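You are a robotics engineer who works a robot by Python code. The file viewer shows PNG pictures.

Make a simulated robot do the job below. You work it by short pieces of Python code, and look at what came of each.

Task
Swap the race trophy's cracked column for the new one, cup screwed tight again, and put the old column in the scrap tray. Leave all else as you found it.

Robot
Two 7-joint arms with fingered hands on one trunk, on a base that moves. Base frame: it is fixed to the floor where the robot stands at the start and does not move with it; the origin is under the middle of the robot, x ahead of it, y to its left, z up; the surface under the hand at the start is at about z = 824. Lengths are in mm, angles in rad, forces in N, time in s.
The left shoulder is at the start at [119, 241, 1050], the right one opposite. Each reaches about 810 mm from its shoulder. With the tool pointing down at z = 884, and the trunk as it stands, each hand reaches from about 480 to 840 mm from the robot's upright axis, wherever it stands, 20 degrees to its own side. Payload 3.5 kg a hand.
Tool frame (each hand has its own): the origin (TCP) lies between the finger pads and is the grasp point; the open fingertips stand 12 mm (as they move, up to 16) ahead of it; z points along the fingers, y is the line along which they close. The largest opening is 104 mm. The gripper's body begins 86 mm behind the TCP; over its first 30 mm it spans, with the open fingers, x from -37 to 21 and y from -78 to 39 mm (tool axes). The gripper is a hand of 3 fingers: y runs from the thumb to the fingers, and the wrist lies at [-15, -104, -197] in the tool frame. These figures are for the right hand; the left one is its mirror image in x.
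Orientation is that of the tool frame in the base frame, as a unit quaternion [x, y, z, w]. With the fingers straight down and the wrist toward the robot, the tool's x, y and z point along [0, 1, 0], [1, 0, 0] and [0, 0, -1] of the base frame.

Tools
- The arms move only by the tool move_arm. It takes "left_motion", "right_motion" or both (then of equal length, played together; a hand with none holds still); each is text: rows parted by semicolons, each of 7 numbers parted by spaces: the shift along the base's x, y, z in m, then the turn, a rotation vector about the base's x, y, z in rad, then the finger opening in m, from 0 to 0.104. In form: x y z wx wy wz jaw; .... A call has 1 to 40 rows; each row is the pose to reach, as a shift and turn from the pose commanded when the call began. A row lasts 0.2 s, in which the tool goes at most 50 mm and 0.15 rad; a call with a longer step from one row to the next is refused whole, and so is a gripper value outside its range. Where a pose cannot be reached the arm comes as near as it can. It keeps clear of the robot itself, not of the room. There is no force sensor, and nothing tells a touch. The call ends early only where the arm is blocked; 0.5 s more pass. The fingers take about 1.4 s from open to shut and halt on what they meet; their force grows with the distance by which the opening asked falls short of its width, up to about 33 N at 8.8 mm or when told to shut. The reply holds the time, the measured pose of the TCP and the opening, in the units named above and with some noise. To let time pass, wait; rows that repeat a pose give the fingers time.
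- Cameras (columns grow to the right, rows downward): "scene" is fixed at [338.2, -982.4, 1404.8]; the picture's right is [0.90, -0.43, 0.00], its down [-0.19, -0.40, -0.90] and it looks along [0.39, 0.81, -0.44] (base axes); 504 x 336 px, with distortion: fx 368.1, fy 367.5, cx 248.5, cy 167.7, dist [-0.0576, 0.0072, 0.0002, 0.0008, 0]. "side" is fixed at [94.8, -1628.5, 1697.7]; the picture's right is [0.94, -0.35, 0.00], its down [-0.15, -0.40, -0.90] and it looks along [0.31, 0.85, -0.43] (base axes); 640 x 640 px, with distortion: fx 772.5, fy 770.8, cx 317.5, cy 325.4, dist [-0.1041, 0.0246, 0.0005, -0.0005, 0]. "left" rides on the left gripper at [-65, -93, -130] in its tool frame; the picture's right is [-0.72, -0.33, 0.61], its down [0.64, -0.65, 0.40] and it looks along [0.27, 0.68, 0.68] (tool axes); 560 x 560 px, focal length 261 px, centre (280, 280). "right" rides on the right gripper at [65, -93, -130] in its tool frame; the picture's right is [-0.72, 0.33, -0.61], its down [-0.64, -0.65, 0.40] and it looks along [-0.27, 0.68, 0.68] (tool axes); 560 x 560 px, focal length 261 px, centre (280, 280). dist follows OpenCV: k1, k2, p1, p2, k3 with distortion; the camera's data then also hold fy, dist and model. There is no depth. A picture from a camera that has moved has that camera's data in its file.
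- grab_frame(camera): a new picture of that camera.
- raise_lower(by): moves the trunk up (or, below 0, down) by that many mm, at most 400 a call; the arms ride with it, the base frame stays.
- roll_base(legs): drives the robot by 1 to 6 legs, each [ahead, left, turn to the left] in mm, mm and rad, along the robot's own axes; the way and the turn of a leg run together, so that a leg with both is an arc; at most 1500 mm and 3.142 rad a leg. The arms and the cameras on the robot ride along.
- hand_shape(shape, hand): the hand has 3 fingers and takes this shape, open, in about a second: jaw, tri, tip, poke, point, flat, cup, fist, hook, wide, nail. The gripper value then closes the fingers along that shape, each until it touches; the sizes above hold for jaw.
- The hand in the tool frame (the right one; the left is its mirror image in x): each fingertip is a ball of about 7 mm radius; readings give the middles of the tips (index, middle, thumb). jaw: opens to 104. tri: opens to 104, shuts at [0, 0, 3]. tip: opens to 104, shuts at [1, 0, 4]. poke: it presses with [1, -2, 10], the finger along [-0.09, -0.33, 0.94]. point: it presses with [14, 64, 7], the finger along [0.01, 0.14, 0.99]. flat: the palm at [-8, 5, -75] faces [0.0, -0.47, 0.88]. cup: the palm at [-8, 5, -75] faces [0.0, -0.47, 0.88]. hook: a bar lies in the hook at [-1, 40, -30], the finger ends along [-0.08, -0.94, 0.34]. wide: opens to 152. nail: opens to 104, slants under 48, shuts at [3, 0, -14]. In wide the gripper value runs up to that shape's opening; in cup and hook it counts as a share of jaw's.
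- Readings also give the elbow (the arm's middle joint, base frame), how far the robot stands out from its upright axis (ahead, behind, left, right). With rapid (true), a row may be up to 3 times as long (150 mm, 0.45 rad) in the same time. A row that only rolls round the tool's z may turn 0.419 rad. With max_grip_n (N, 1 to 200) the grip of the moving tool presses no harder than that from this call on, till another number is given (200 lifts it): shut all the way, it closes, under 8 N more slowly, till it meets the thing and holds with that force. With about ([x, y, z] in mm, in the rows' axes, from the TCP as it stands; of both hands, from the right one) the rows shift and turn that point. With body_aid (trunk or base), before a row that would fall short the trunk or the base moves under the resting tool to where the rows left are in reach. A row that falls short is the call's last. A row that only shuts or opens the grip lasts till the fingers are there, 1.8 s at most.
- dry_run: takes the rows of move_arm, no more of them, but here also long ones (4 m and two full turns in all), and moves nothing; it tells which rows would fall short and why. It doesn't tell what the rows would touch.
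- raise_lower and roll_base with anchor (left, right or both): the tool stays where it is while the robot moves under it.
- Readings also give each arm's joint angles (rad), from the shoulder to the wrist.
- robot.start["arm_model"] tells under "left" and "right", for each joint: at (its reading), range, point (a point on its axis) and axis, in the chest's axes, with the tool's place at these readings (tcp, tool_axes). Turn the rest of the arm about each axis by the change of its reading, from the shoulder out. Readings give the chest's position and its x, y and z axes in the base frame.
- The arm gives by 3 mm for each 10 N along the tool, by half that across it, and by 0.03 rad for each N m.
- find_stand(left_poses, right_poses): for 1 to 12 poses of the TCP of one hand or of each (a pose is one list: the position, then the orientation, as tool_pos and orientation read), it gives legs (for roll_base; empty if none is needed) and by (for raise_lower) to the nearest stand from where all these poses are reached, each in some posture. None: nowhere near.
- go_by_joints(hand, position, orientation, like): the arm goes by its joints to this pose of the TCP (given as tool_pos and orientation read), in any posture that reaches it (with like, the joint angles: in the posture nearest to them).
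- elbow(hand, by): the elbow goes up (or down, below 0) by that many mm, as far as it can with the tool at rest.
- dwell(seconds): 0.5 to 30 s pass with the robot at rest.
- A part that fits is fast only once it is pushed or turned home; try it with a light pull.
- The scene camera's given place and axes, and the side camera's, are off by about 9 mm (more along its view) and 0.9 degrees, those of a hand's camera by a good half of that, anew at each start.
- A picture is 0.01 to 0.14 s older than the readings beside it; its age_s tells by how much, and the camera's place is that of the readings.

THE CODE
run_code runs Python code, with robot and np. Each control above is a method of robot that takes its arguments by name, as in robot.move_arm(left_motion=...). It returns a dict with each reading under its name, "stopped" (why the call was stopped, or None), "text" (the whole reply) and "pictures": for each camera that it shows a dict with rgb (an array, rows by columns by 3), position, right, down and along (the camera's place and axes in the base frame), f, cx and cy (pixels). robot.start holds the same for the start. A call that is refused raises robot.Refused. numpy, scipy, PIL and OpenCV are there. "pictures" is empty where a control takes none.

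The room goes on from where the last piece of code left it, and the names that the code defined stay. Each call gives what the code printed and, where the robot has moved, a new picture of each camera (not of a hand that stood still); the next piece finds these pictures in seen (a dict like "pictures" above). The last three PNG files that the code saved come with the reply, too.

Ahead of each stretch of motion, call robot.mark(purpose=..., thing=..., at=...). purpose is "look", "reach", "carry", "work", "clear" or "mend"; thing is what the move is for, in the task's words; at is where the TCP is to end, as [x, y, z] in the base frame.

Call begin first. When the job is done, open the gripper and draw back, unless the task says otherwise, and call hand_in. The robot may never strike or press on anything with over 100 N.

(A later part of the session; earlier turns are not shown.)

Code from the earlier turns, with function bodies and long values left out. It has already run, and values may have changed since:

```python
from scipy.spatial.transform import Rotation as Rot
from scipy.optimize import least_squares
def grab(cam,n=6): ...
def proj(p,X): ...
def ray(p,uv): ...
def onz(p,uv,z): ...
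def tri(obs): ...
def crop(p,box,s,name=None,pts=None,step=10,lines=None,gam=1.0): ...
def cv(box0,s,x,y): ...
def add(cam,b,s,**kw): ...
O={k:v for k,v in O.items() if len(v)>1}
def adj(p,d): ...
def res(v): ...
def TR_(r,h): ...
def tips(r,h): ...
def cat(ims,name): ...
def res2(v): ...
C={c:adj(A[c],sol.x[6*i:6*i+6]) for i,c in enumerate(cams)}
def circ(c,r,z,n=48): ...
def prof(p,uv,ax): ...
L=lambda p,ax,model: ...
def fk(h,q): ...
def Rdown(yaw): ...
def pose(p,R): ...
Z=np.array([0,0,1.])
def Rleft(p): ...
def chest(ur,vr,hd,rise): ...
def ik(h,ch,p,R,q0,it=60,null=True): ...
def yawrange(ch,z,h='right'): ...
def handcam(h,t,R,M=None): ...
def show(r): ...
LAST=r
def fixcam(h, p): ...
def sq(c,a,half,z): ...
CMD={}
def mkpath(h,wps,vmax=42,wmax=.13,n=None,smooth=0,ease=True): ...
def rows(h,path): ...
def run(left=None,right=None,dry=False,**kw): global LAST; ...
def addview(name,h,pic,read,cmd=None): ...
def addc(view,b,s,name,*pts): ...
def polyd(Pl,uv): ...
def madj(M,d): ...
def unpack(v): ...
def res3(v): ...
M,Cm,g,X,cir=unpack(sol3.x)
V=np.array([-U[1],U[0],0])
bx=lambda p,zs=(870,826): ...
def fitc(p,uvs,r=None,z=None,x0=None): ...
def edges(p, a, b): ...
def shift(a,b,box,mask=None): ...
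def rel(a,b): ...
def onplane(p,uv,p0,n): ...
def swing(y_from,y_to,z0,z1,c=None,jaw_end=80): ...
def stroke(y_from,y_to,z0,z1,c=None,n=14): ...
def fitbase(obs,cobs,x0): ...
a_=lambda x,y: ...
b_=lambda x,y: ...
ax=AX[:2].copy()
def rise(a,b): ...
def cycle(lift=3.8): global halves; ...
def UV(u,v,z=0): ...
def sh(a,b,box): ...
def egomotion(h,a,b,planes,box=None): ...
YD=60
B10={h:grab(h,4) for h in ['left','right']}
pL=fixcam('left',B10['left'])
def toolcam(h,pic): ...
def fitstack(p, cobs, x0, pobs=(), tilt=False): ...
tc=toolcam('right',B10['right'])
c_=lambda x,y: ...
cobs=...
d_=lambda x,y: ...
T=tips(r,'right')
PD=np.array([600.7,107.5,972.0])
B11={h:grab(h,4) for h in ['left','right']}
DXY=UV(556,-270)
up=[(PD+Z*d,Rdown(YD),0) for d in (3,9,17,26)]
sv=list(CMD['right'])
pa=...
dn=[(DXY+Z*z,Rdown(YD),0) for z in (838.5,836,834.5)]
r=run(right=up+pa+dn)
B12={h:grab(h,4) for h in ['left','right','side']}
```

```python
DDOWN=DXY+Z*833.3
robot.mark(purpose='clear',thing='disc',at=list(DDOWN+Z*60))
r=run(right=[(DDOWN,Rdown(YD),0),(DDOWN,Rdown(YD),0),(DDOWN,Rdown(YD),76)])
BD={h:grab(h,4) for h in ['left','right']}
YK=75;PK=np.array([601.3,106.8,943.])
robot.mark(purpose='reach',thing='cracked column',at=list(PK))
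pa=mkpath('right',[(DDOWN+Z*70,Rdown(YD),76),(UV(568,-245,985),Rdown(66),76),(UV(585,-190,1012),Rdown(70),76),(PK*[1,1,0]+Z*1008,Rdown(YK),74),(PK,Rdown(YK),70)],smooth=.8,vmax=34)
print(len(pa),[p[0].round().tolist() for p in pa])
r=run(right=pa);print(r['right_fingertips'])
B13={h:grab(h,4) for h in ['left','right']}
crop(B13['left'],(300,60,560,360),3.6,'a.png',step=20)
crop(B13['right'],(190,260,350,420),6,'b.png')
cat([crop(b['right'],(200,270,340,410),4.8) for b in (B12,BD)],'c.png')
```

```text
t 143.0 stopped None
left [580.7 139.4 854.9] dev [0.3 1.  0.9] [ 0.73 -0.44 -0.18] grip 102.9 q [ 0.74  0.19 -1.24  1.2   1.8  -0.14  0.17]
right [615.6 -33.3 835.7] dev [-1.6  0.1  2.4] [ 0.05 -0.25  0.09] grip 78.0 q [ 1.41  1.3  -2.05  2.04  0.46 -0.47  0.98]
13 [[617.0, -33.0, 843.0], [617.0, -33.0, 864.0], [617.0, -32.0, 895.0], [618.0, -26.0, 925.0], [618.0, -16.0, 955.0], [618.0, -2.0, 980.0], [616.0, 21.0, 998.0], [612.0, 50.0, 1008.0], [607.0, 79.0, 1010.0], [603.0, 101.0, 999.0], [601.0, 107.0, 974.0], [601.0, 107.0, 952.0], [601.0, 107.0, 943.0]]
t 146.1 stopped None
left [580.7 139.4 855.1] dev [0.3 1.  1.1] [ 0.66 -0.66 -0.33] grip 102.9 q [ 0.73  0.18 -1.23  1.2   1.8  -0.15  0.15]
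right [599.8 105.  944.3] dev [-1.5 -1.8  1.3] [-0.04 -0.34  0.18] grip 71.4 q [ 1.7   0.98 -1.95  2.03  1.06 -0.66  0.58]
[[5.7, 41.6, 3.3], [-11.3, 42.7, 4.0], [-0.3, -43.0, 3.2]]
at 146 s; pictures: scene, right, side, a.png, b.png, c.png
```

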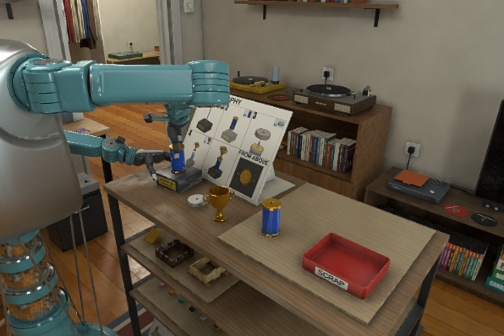

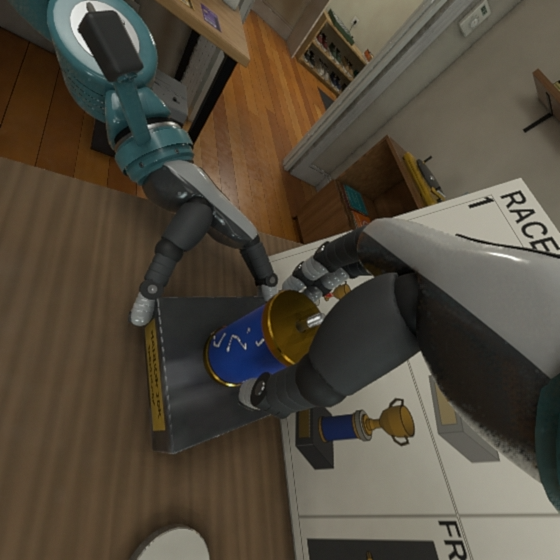

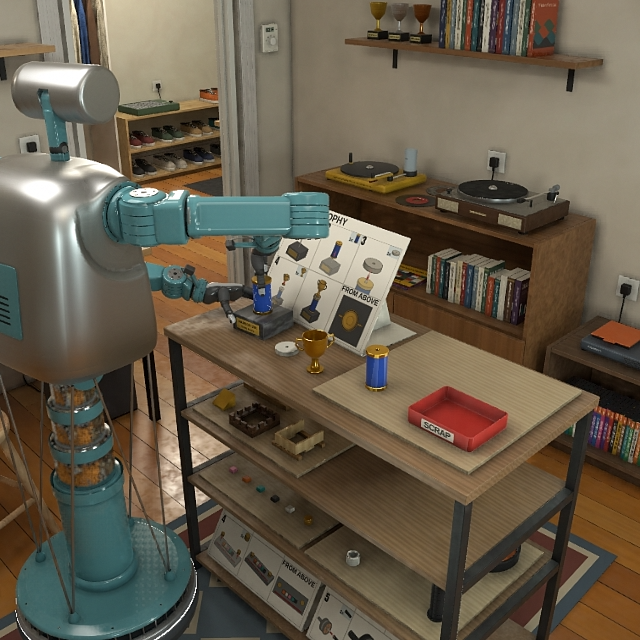

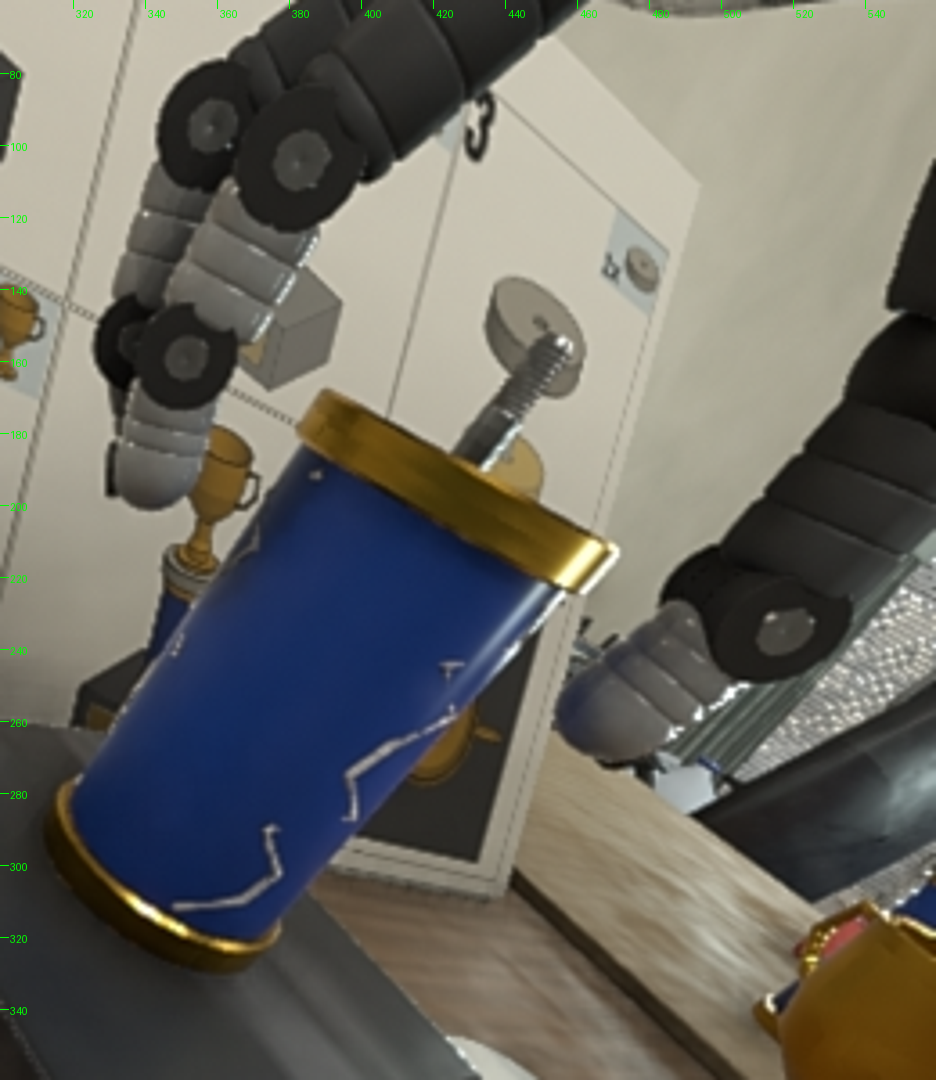

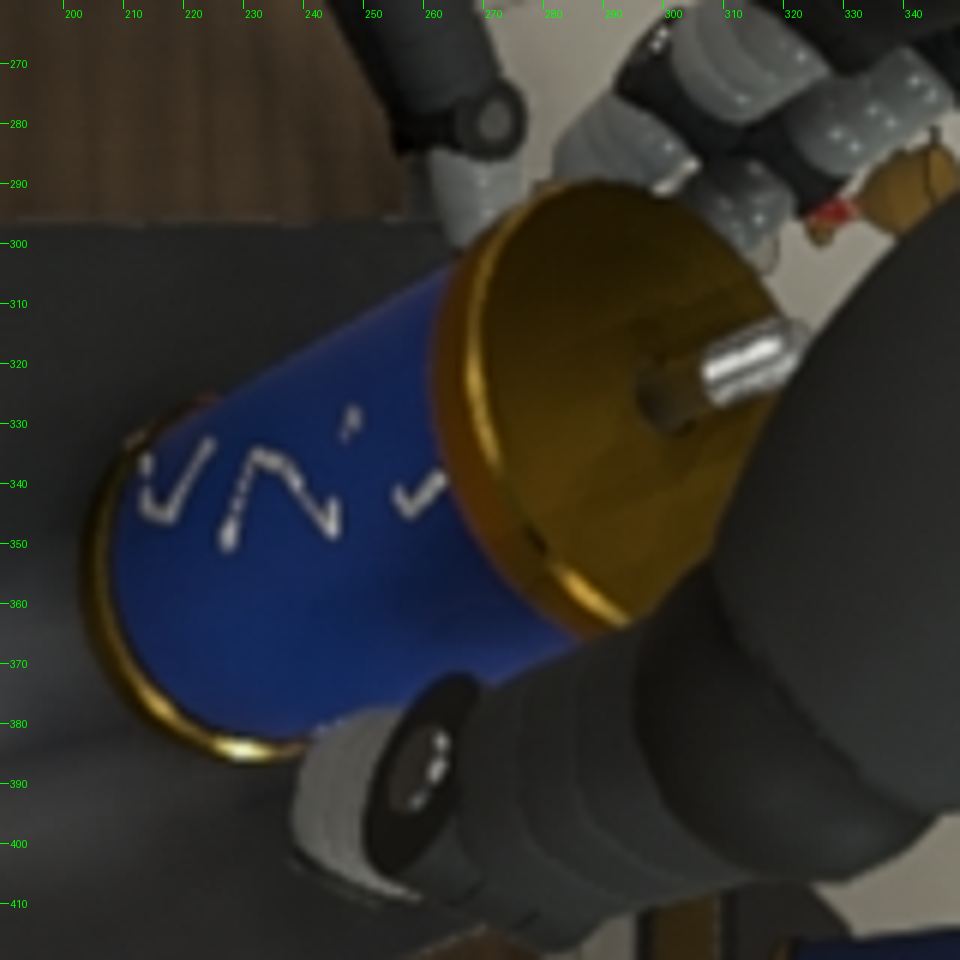

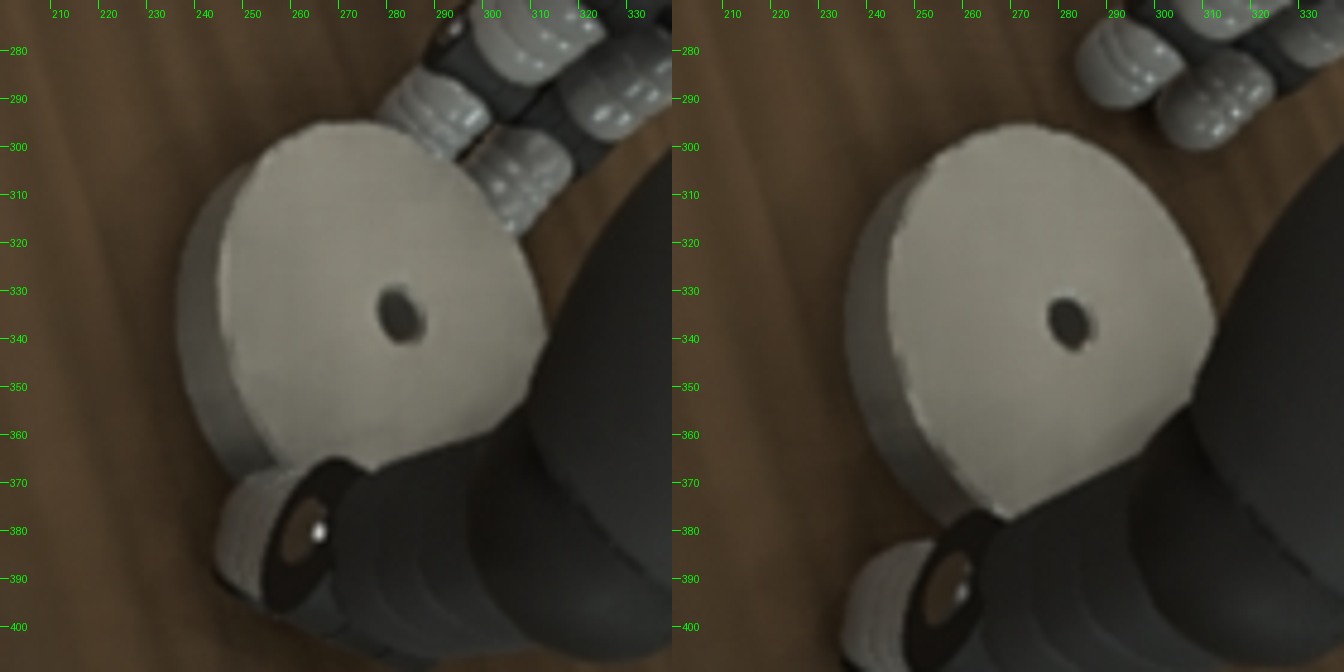

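```python
tc=toolcam('right',B13['right'])
cobs=[(24.5,0,c_(*x)) for x in [(466,360),(490,245),(595,180),(700,215),(775,300),(530,548),(620,628)]]+[(24.5,7.5,c_(*x)) for x in [(430,370),(480,530),(575,638)]]+[(24.5,89,c_(*x)) for x in [(78,570),(120,700),(240,762)]]
print(fitstack(tc,cobs,[0,0,-17],[(0,c_(672,395))]))
robot.mark(purpose='carry',thing='cracked column, off the rod and into the scrap tray',at=[825,-475,910])
r=run(right=[(PK,Rdown(YK),0)],max_grip_n=18);print(r['right_fingertips'])
B14={h:grab(h,4) for h in ['left','right']}
pa=mkpath('right',[(PK+Z*117,Rdown(YK),0)],vmax=18)
r=run(right=pa);print(r['right_fingertips'])
B15={h:grab(h,6) for h in ['left','right']}
crop(B15['left'],(300,20,560,360),3.2,'a.png',step=20)
cat([crop(b['right'],(140,270,340,420),3.6,gam=.7) for b in (B14,B15)],'b.png')
```

```text
(array([ -2.027,   1.01 , -18.257]), array([ 1. ,  0.8, -0.2, -0.2, -0.5,  1.2,  0.8, -0.6, -1.8, -0.3, -0.1, -0. ,  0. , -1.3,  0.6]))
t 148.0 stopped None
left [580.7 139.3 855.1] dev [0.3 0.9 1.1] [ 0.66 -0.66 -0.33] grip 102.9 q [ 0.73  0.18 -1.23  1.2   1.8  -0.15  0.15]
right [599.9 104.9 944.2] dev [-1.4 -1.9  1.2] [ 0.07 -0.36  0.18] grip 37.6 q [ 1.7   0.99 -1.95  2.03  1.05 -0.66  0.58]
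[[5.9, 25.7, 4.0], [-10.6, 26.3, 4.1], [0.3, -27.4, 2.6]]
t 150.2 stopped None
left [580.7 139.3 855.1] dev [0.3 0.9 1.1] [ 0.53 -0.69 -0.34] grip 102.9 q [ 0.73  0.18 -1.22  1.2   1.8  -0.15  0.14]
right [ 601.1  106.6 1061.8] dev [-0.2 -0.2  1.8] [-0.04 -0.34  0.18] grip 35.6 q [ 1.98  1.02 -1.88  2.08  1.42 -0.85  0.44]
[[5.9, 24.4, 3.3], [-11.9, 25.4, 3.0], [-0.1, -27.6, 3.2]]
at 150 s; pictures: scene, right, side, a.png, b.png
```

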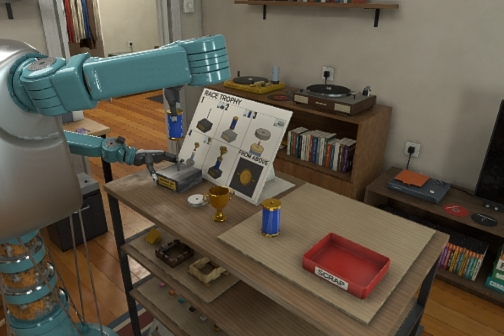

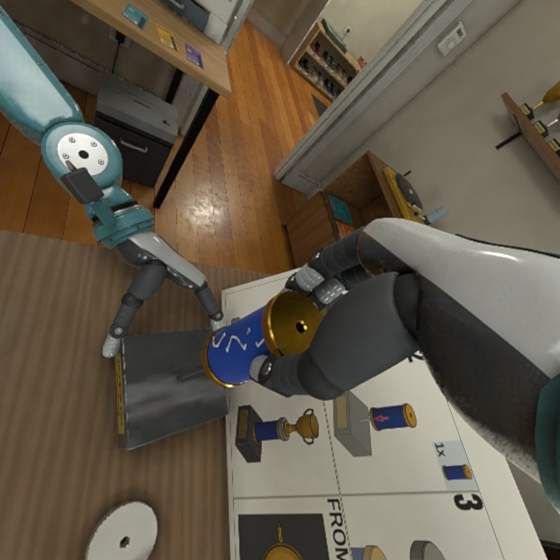

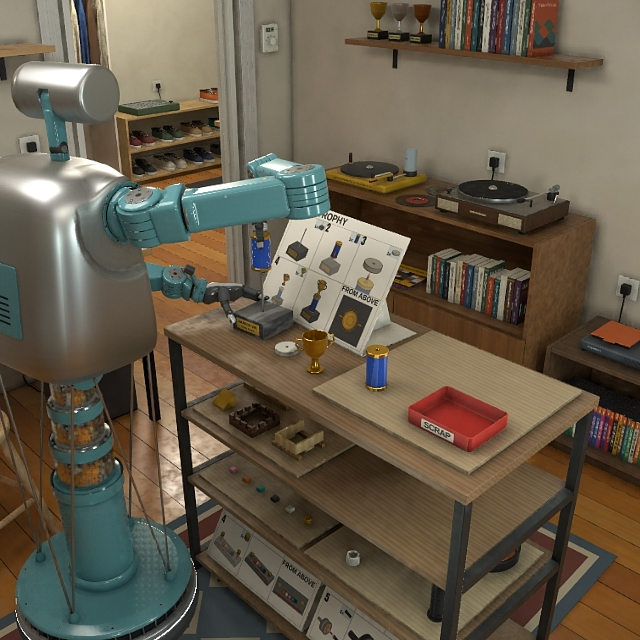

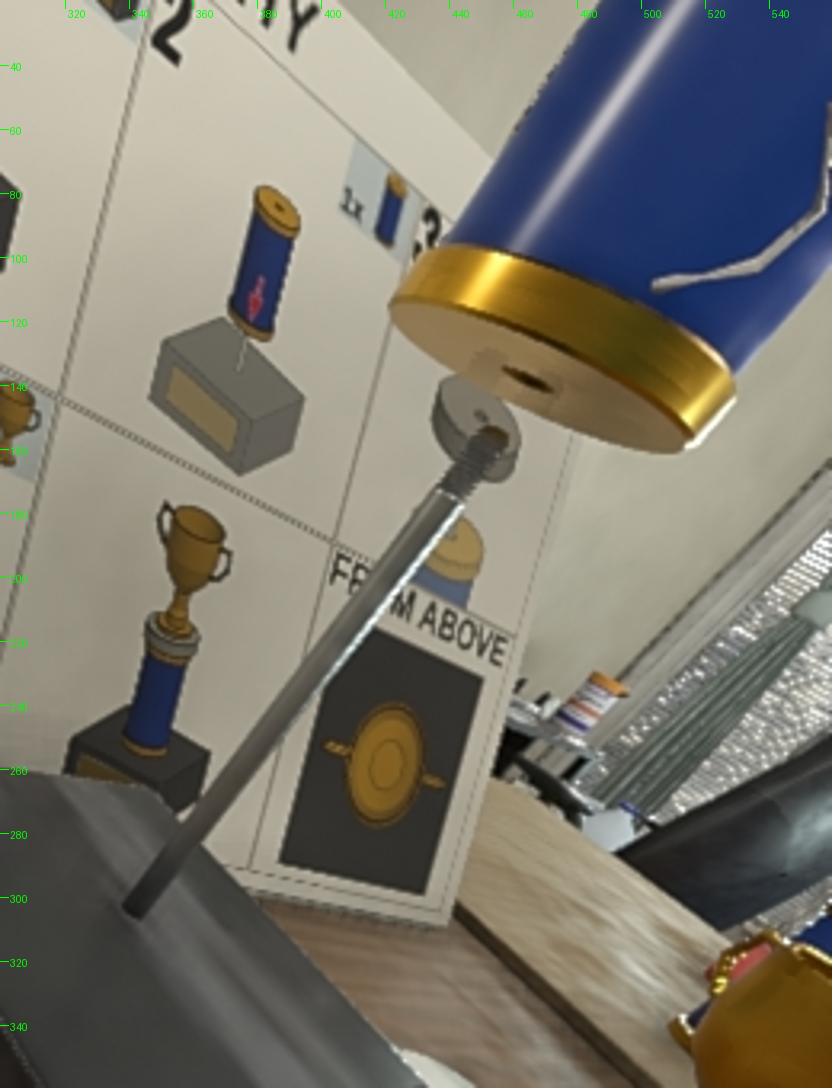

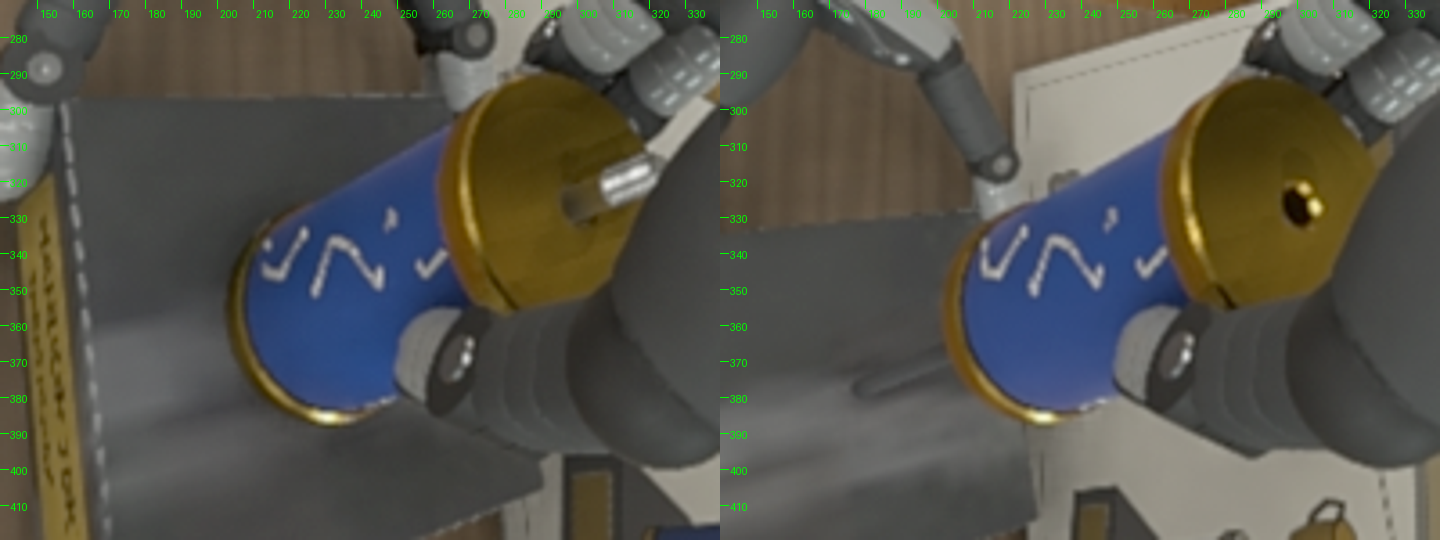

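```python
CMD_OLD=list(CMD['right']);R15=LAST
pL=fixcam('left',B15['left'])
e_=lambda x,y:cv((300,20),3.2,x,y)
print('hole',prof(pL,e_(528,380),ax),'tip',prof(pL,e_(497,428),ax),'root',prof(pL,e_(133,910),ax))
TRAY=np.array([822,-478.,0]);YT=35
pa=mkpath('right',[(UV(590,-200,1062),Rdown(70),0),(UV(575,-560,1045),Rdown(48),0),(TRAY+Z*1005,Rdown(YT+2),0),(TRAY+Z*915,Rdown(YT),0)],smooth=1.6,vmax=42)
print(len(pa),[p[0].round().tolist() for p in pa])
run(right=pa,dry=True)
r=run(right=pa);print(r['right_fingertips'])
B16={h:grab(h,4) for h in ['right','side','scene']}
p=fixcam('right',B16['right']);print(p['t'])
TC=np.array([X[k] for k in ['t1','t2','t3','t4','t1']])
crop(p,(60,160,420,520),3,'a.png',step=20,lines=[proj(p,TC)],gam=.8)
crop(B16['side'],(395,350,520,460),8,'b.png')
```

```text
hole (2.1, 985.7) tip (1.4, 978.6) root (0.9, 872.3)
20 [[605.0, 95.0, 1060.0], [614.0, 69.0, 1061.0], [627.0, 31.0, 1060.0], [640.0, -6.0, 1059.0], [654.0, -44.0, 1058.0], [668.0, -81.0, 1056.0], [682.0, -119.0, 1054.0], [696.0, -156.0, 1052.0], [710.0, -194.0, 1050.0], [724.0, -231.0, 1048.0], [738.0, -268.0, 1045.0], [752.0, -305.0, 1040.0], [767.0, -342.0, 1034.0], [781.0, -378.0, 1027.0], [796.0, -414.0, 1019.0], [808.0, -445.0, 1005.0], [817.0, -465.0, 984.0], [822.0, -478.0, 955.0], [822.0, -478.0, 927.0], [822.0, -478.0, 915.0]]
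right hand would fall short: row 18, 19, 20 (row 18: joint 5 at its end (1 is at the shoulder); short by 20.0 mm and 0.017 rad; the last pose is in reach with the trunk moved by -100.0 mm; with body_aid the robot looks for a place from which the rows are in reach)
right fingertips at the last pose, as now bent (base frame): [[838.0, -459.0, 912.0], [849.0, -474.0, 912.0], [798.0, -494.0, 913.0]]
t 154.7 stopped None
left [580.6 139.4 855.3] dev [0.2 1.  1.3] [ 0.53 -0.69 -0.34] grip 102.9 q [ 0.72  0.18 -1.21  1.2   1.78 -0.16  0.16]
right [ 818.8 -470.4  974.6] dev [-3.2  7.6 59.6] [-0.21 -0.15  1.61] grip 35.3 q [ 1.43  1.38 -2.01  0.25  2.88 -1.2  -1.41]
[[6.9, 25.8, 3.7], [-10.8, 24.9, 4.4], [0.5, -27.7, 2.6]]
[ 819.488 -471.719  974.633]
at 155 s; pictures: scene, right, side, a.png, b.png
```

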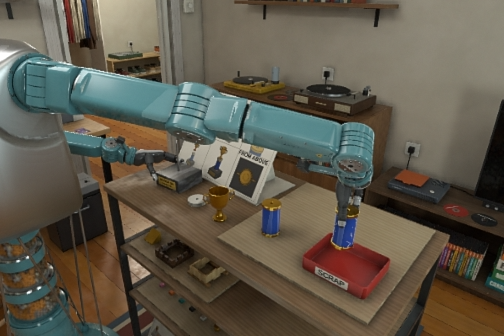

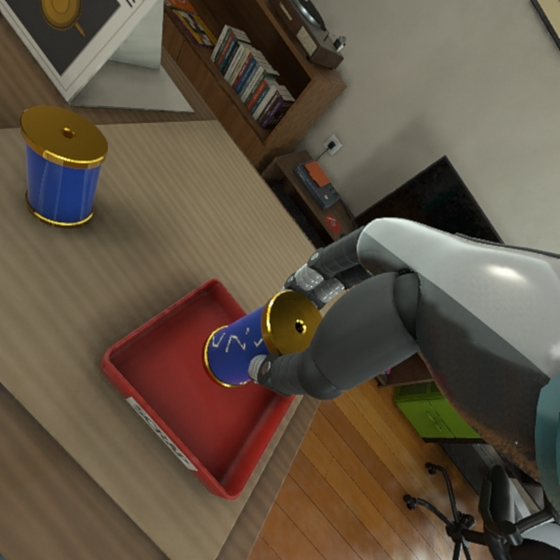

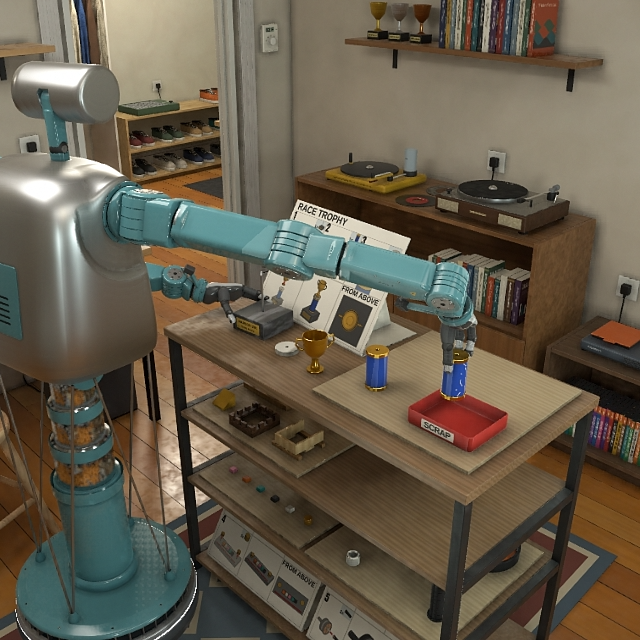

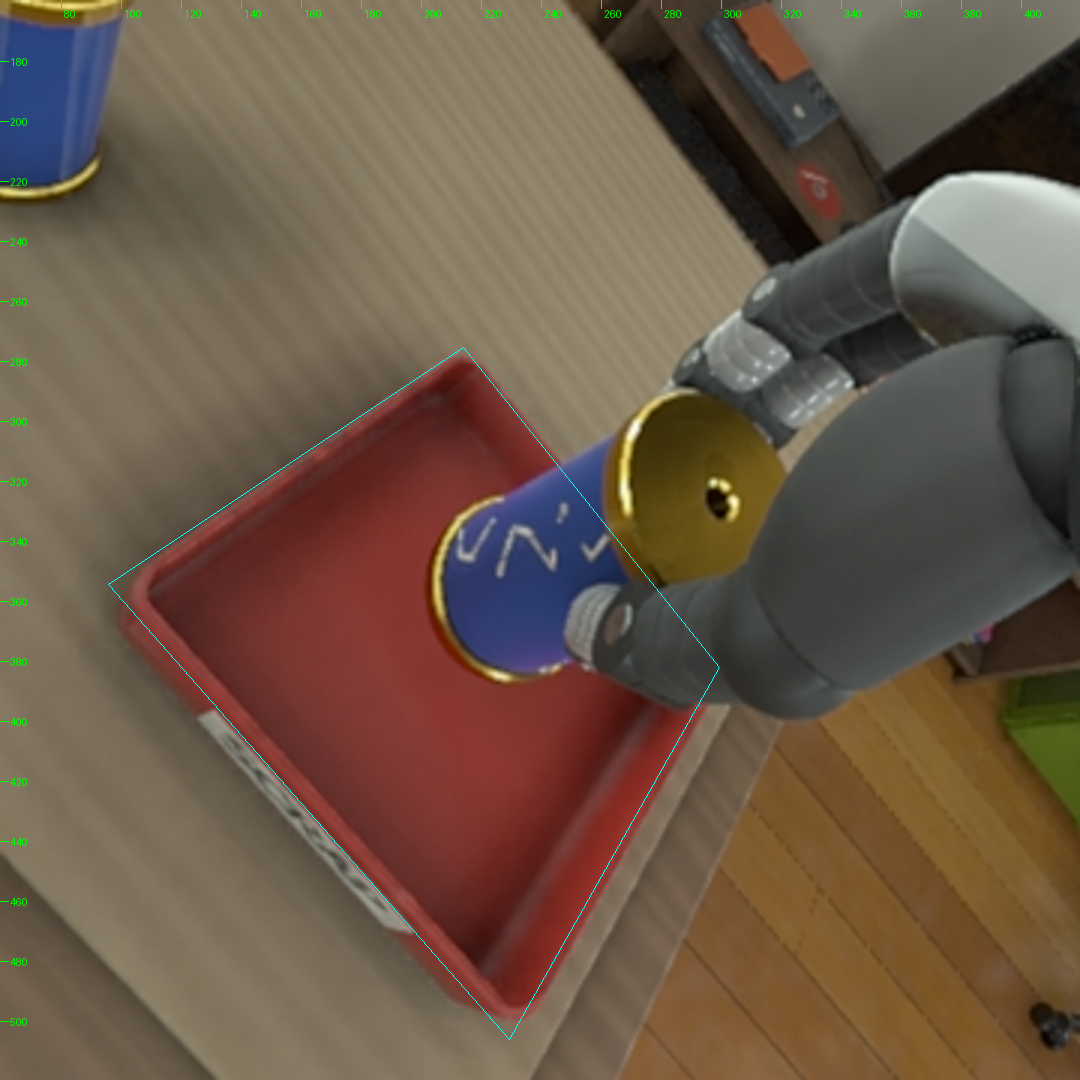

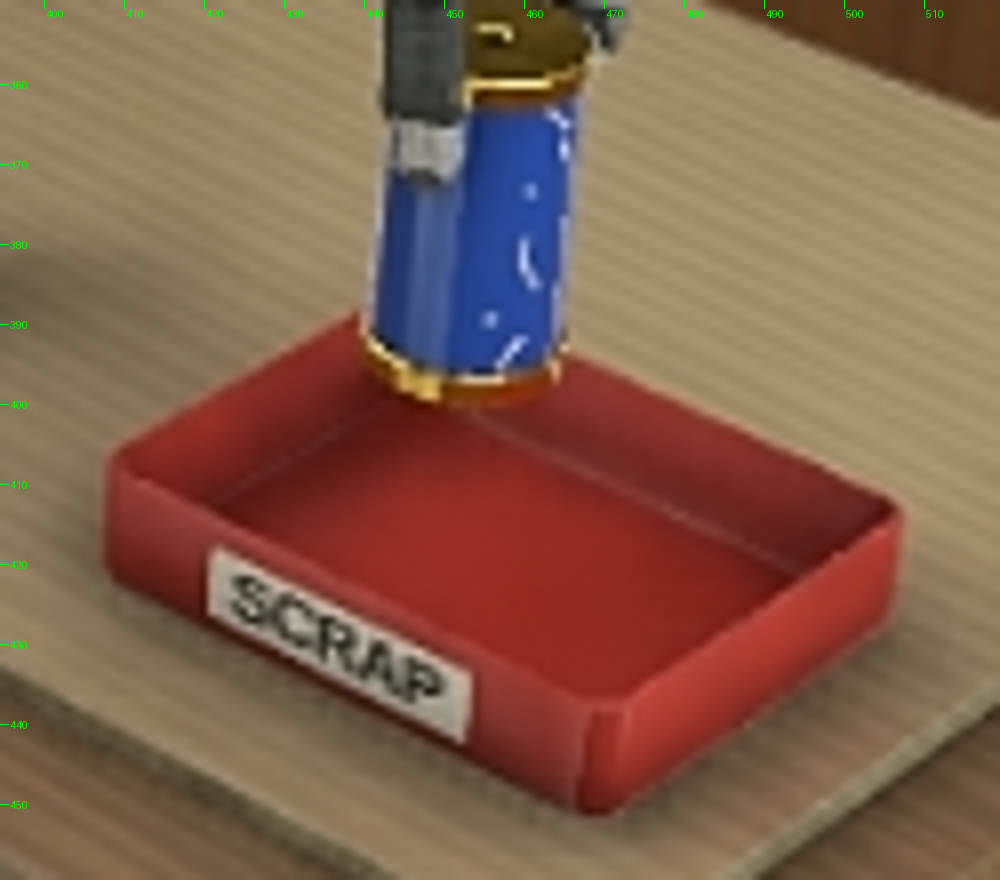

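```python
print(r['text'])
d=robot.dry_run(right_motion='0 0 0 0 0 0 0');print(d['text'],d.keys())
print(tips(r,'right'))
```

```text
t: 154.7
left_tool_pos: [580.6, 139.4, 855.3]
left_orientation: [0.465, 0.688, -0.305, 0.467]
left_grip_width: 102.9
left_shape: wide
left_fingertips: [[-6.7, 62.5, -1.2], [11.7, 60.1, 3.8], [-0.3, -61.2, 0.6]]
left_joint angles: [0.717, 0.182, -1.206, 1.197, 1.778, -0.162, 0.157]
left_elbow: [152.6, 341.9, 1002.7]
right_tool_pos: [818.8, -470.4, 974.6]
right_orientation: [0.449, 0.893, -0.001, 0.002]
right_grip_width: 35.3
right_shape: jaw
right_fingertips: [[6.9, 25.8, 3.7], [-10.8, 24.9, 4.4], [0.5, -27.7, 2.6]]
right_joint angles: [1.428, 1.381, -2.014, 0.246, 2.88, -1.201, -1.414]
right_elbow: [522.2, -371.8, 1210.3]
right hand out of reach, approached as far as the arm can: row 18 (row 18: joint 5 at its end (1 is at the shoulder); short by 22.0 mm and 0.017 rad)
right joints allow a turn about the tool's z of: [0.0, 0.0]
trunk travel left (down, up): [-337.0, 417.0]
robot x, y, heading: [116.2, -10.7, 0.605]
stands out: [554.0, 240.0, 343.0, 839.0]
chest position: [142.1, 8.7, 1242.4]
chest axes: [[0.8159, 0.5695, -0.0995], [-0.5724, 0.82, -0.0001], [0.0815, 0.057, 0.995]]
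every row is in reach
right fingertips at the last pose, as now bent (base frame): [[833.0, -449.0, 971.0], [844.0, -463.0, 971.0], [794.0, -485.0, 972.0]] dict_keys(['stopped', 'text', 'every row is in reach', 'right fingertips at the last pose, as now bent (base frame)', 'pictures'])
[[ 835.404 -449.487  970.869]
 [ 845.24  -464.234  970.249]
 [ 796.275 -486.529  971.998]]
at 155 s; pictures: scene, side
```

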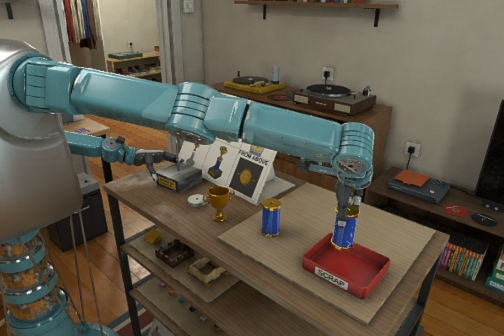

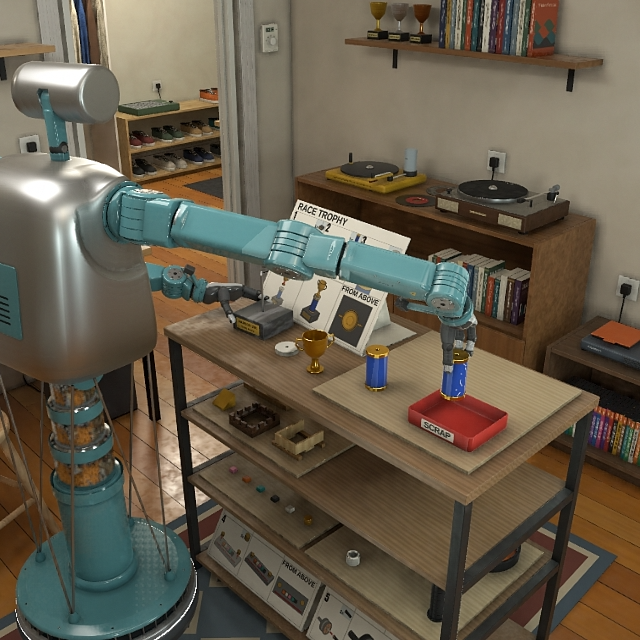

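```python
def sync(h,R):
    key=h+' fingertips at the last pose, as now bent (base frame)';o=[]
    for k in range(5):
        s=k*.2
        d=robot.dry_run(**{h+'_motion':'%f %f %f 0 0 0 %f'%(s/1000,s/1000,s/1000,CMD[h][2]/1000)})
        o.append(np.array(d[key]).mean(0)-s)
    return np.mean(o,0)-R@np.array(LAST[h+'_fingertips']).mean(0)
t_,R_=TR_(LAST,'right');yaw=np.degrees(np.arctan2(R_[1,1],R_[0,1]));print(yaw)
pc_=sync('right',Rdown(yaw));print(pc_)
CMD['right']=[pc_,Rdown(yaw),0]
p=fixcam('right',B16['right'])
print('floor corner',tri([(p,cv((60,160),3,441,403)),(C['side'],cv((300,320),5,735,397))]))
print('new col hole',tri([(p,np.array([67.5,131.])),(C['side'],O['ch']['side']),(Cm['right'],O['ch']['right'])]))
crop(p,(5,90,125,240),7,'a.png',lines=L(p,X['ch'],[(24.5,924.6),(24.5,834.3)]))
for yt in (10,-5,-20):
    pa=mkpath('right',[(np.array([812,-468,950.]),Rdown((yaw+2*yt)/3),0),(np.array([810,-466,900.]),Rdown(yt),0)])
    run(right=pa,dry=True)
```

```text
36.61354240118774
[ 816.97  -469.463  975.1  ]
floor corner (array([ 853.7  , -397.558,  842.509]), [array([-1.4,  0.1]), array([ 0.6, -0.4])])
new col hole (array([ 742.744, -279.823,  923.984]), [array([-2. , -0.9]), array([0.5, 0. ]), array([-0. , -0.1])])
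every row is in reach
right fingertips at the last pose, as now bent (base frame): [[834.0, -455.0, 896.0], [837.0, -472.0, 896.0], [783.0, -470.0, 897.0]]
every row is in reach
right fingertips at the last pose, as now bent (base frame): [[836.0, -461.0, 896.0], [834.0, -479.0, 896.0], [782.0, -462.0, 897.0]]
every row is in reach
right fingertips at the last pose, as now bent (base frame): [[836.0, -468.0, 896.0], [830.0, -485.0, 896.0], [784.0, -455.0, 897.0]]
at 155 s; pictures: scene, side, a.png
```

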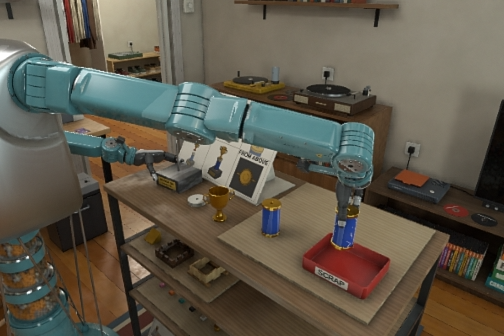

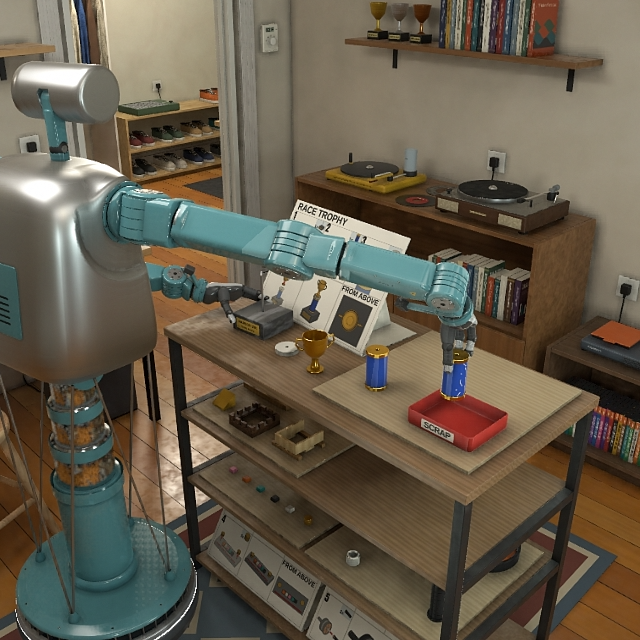

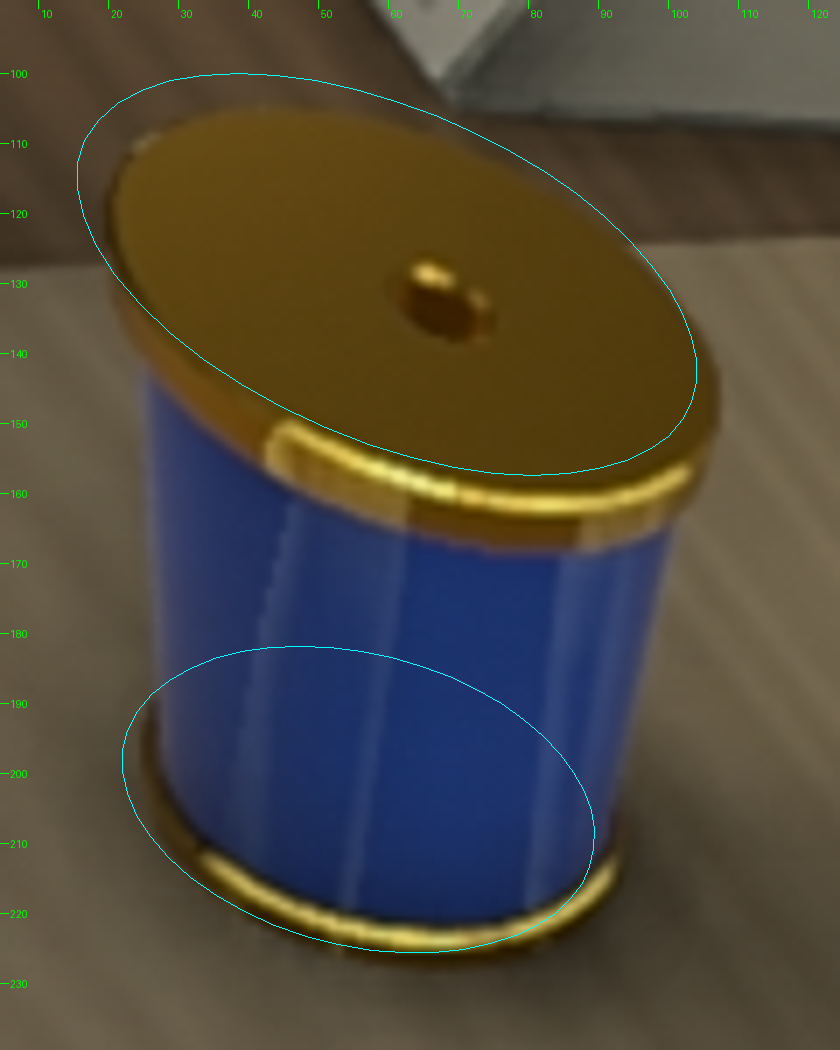

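```python
f_=lambda x,y:cv((5,90),7,x,y)
obs=[(0,f_(*x)) for x in [(105,210),(270,105),(500,160),(720,390),(560,510),(300,432)]]+[(-7.5,f_(*x)) for x in [(130,345),(400,525),(560,553),(690,505)]]+[(None,f_(*x)) for x in [(140,750),(250,915),(450,965),(600,900)]]
s=least_squares(lambda v:[polyd(proj(p,circ(v[:2],24.5,v[2]+dz if dz is not None else v[3],120)),uv) for dz,uv in obs],[742,-280,922,832]);print(s.x,s.fun.round(1));NEWC=s.x
TRAY=np.array([812,-468.,0]);YT=0
pa=mkpath('right',[(TRAY+Z*952,Rdown(12),0),(TRAY+Z*916,Rdown(YT),0)])+[(TRAY+Z*z,Rdown(YT),0) for z in (912,909,906.5,904.5)]
d=run(right=pa,dry=True)
if 'every row is in reach' in d['text']:
    r=run(right=pa);print(r['right_fingertips'])
    B17={h:grab(h,4) for h in ['right','side','scene']}
    print(fixcam('right',B17['right'])['t'])
    cat([crop(b['right'],(170,270,340,420),4,gam=.8) for b in (B16,B17)],'a.png')
    crop(B17['side'],(395,350,520,460),8,'b.png')
```

```text
[ 743.058 -283.79   925.45   838.191] [ 0.1  0.3 -0.1  0.1 -0.8  0.3 -0.1  0.9  0.2 -0.1 -0.6 -0.  -0.2 -0.1]
every row is in reach
right fingertips at the last pose, as now bent (base frame): [[837.0, -461.0, 901.0], [837.0, -479.0, 901.0], [784.0, -467.0, 902.0]]
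t 157.4 stopped None
left [579.7 139.8 855.9] dev [-0.7  1.4  1.9] [ 0.49 -0.74 -0.4 ] grip 102.9 q [ 0.71  0.18 -1.2   1.19  1.78 -0.17  0.14]
right [ 813.2 -467.9  909.9] dev [1.2 0.1 5.4] [-0.08 -0.41  0.  ] grip 35.5 q [ 1.43  1.66 -1.95  1.04  2.09 -0.42 -0.24]
[[6.1, 23.8, 3.8], [-10.8, 24.9, 4.4], [-0.5, -28.1, 2.7]]
[ 814.425 -467.671  908.43 ]
at 157 s; pictures: scene, right, side, a.png, b.png
```

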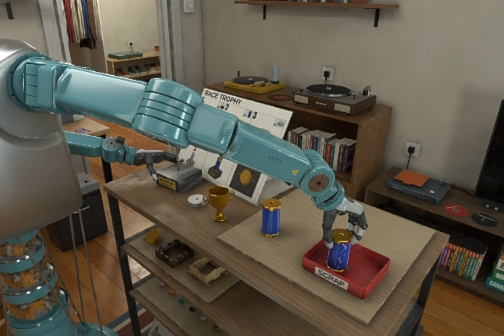

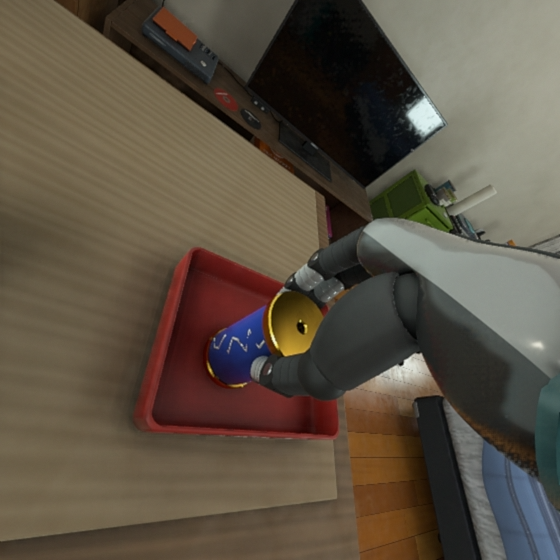

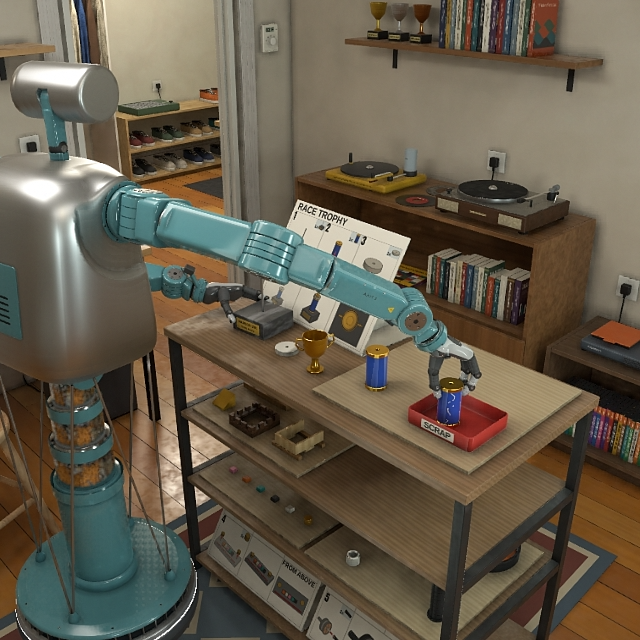

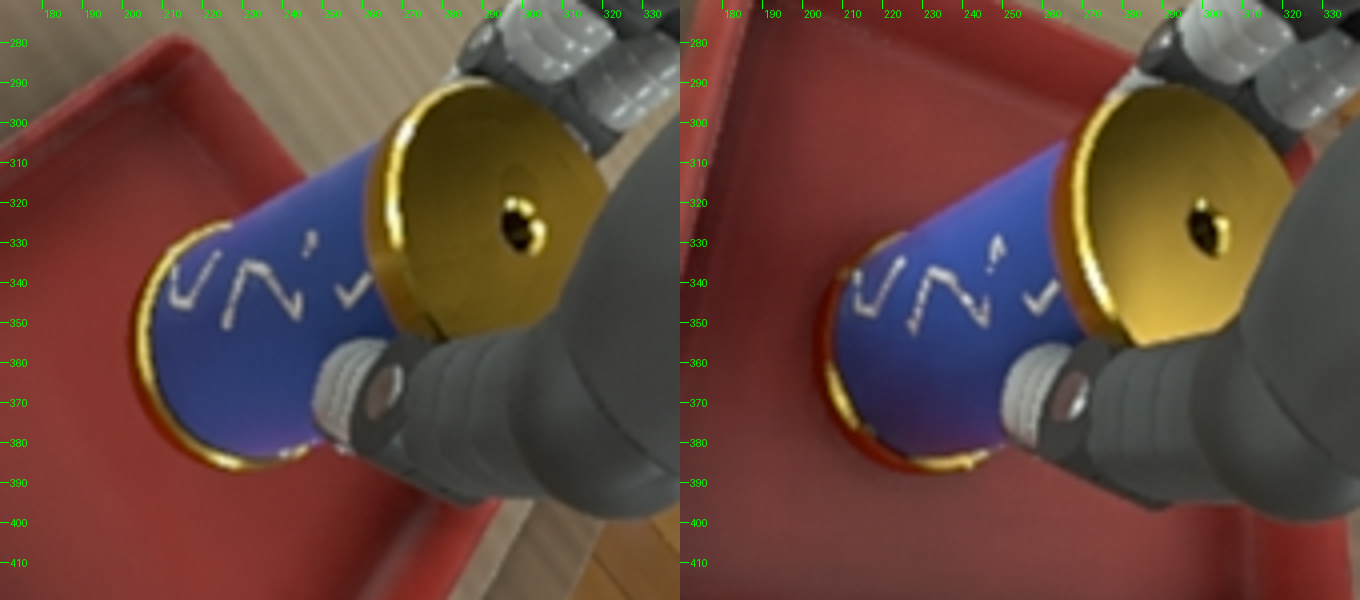

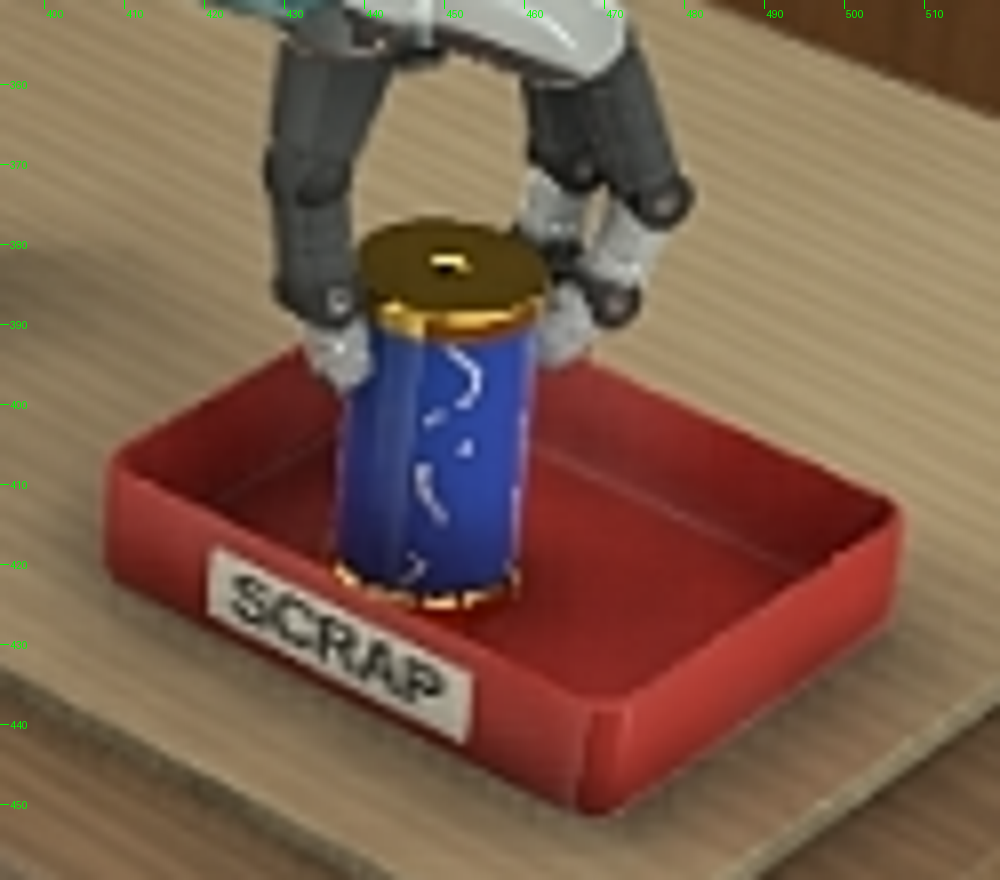

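```python
robot.mark(purpose='clear',thing='cracked column in the scrap tray',at=list(TRAY+Z*965))
YN=25;PN=np.array([742.8,-281.8,906.])
rel_=[(TRAY+Z*908,Rdown(YT),0),(TRAY+Z*908,Rdown(YT),74)]
r=run(right=rel_)
robot.mark(purpose='reach',thing='new column',at=list(PN))
pa=mkpath('right',[(TRAY+Z*968,Rdown(YT),74),(PN*[1,1,0]+Z*968,Rdown(YN),74),(PN,Rdown(YN),72)],smooth=.9,vmax=32)
print(len(pa),[p[0].round().tolist() for p in pa])
d=run(right=pa,dry=True)
if 'every row is in reach' in d['text']:
    r=run(right=pa);print(r['right_fingertips'])
    B18={h:grab(h,4) for h in ['right']}
    crop(B18['right'],(190,260,350,420),6,'b.png',gam=.8)
```

```text
t 158.9 stopped None
left [579.8 139.8 855.8] dev [-0.6  1.4  1.8] [ 0.53 -0.69 -0.34] grip 102.9 q [ 0.71  0.18 -1.2   1.19  1.78 -0.17  0.15]
right [ 813.3 -467.5  908.5] dev [1.3 0.5 0.5] [-0.16  0.    0.08] grip 74.5 q [ 1.43  1.67 -1.94  1.04  2.08 -0.43 -0.23]
13 [[812.0, -468.0, 917.0], [812.0, -468.0, 937.0], [809.0, -461.0, 959.0], [802.0, -442.0, 968.0], [792.0, -415.0, 968.0], [782.0, -388.0, 968.0], [772.0, -360.0, 968.0], [762.0, -333.0, 968.0], [752.0, -306.0, 968.0], [745.0, -288.0, 958.0], [743.0, -282.0, 935.0], [743.0, -282.0, 915.0], [743.0, -282.0, 906.0]]
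every row is in reach
right fingertips at the last pose, as now bent (base frame): [[780.0, -258.0, 902.0], [788.0, -273.0, 902.0], [703.0, -302.0, 903.0]]
t 161.9 stopped None
left [579.7 139.9 855.8] dev [-0.7  1.5  1.8] [ 0.53 -0.69 -0.34] grip 102.9 q [ 0.71  0.18 -1.2   1.19  1.78 -0.17  0.15]
right [ 743.9 -280.2  906.6] dev [1.1 1.6 0.6] [-0.06 -0.1   0.07] grip 73.4 q [ 1.25  1.78 -1.71  1.75  1.32 -0.38  0.33]
[[6.4, 43.0, 4.2], [-10.7, 43.5, 4.0], [0.2, -44.9, 2.7]]
at 162 s; pictures: scene, right, side, b.png
```

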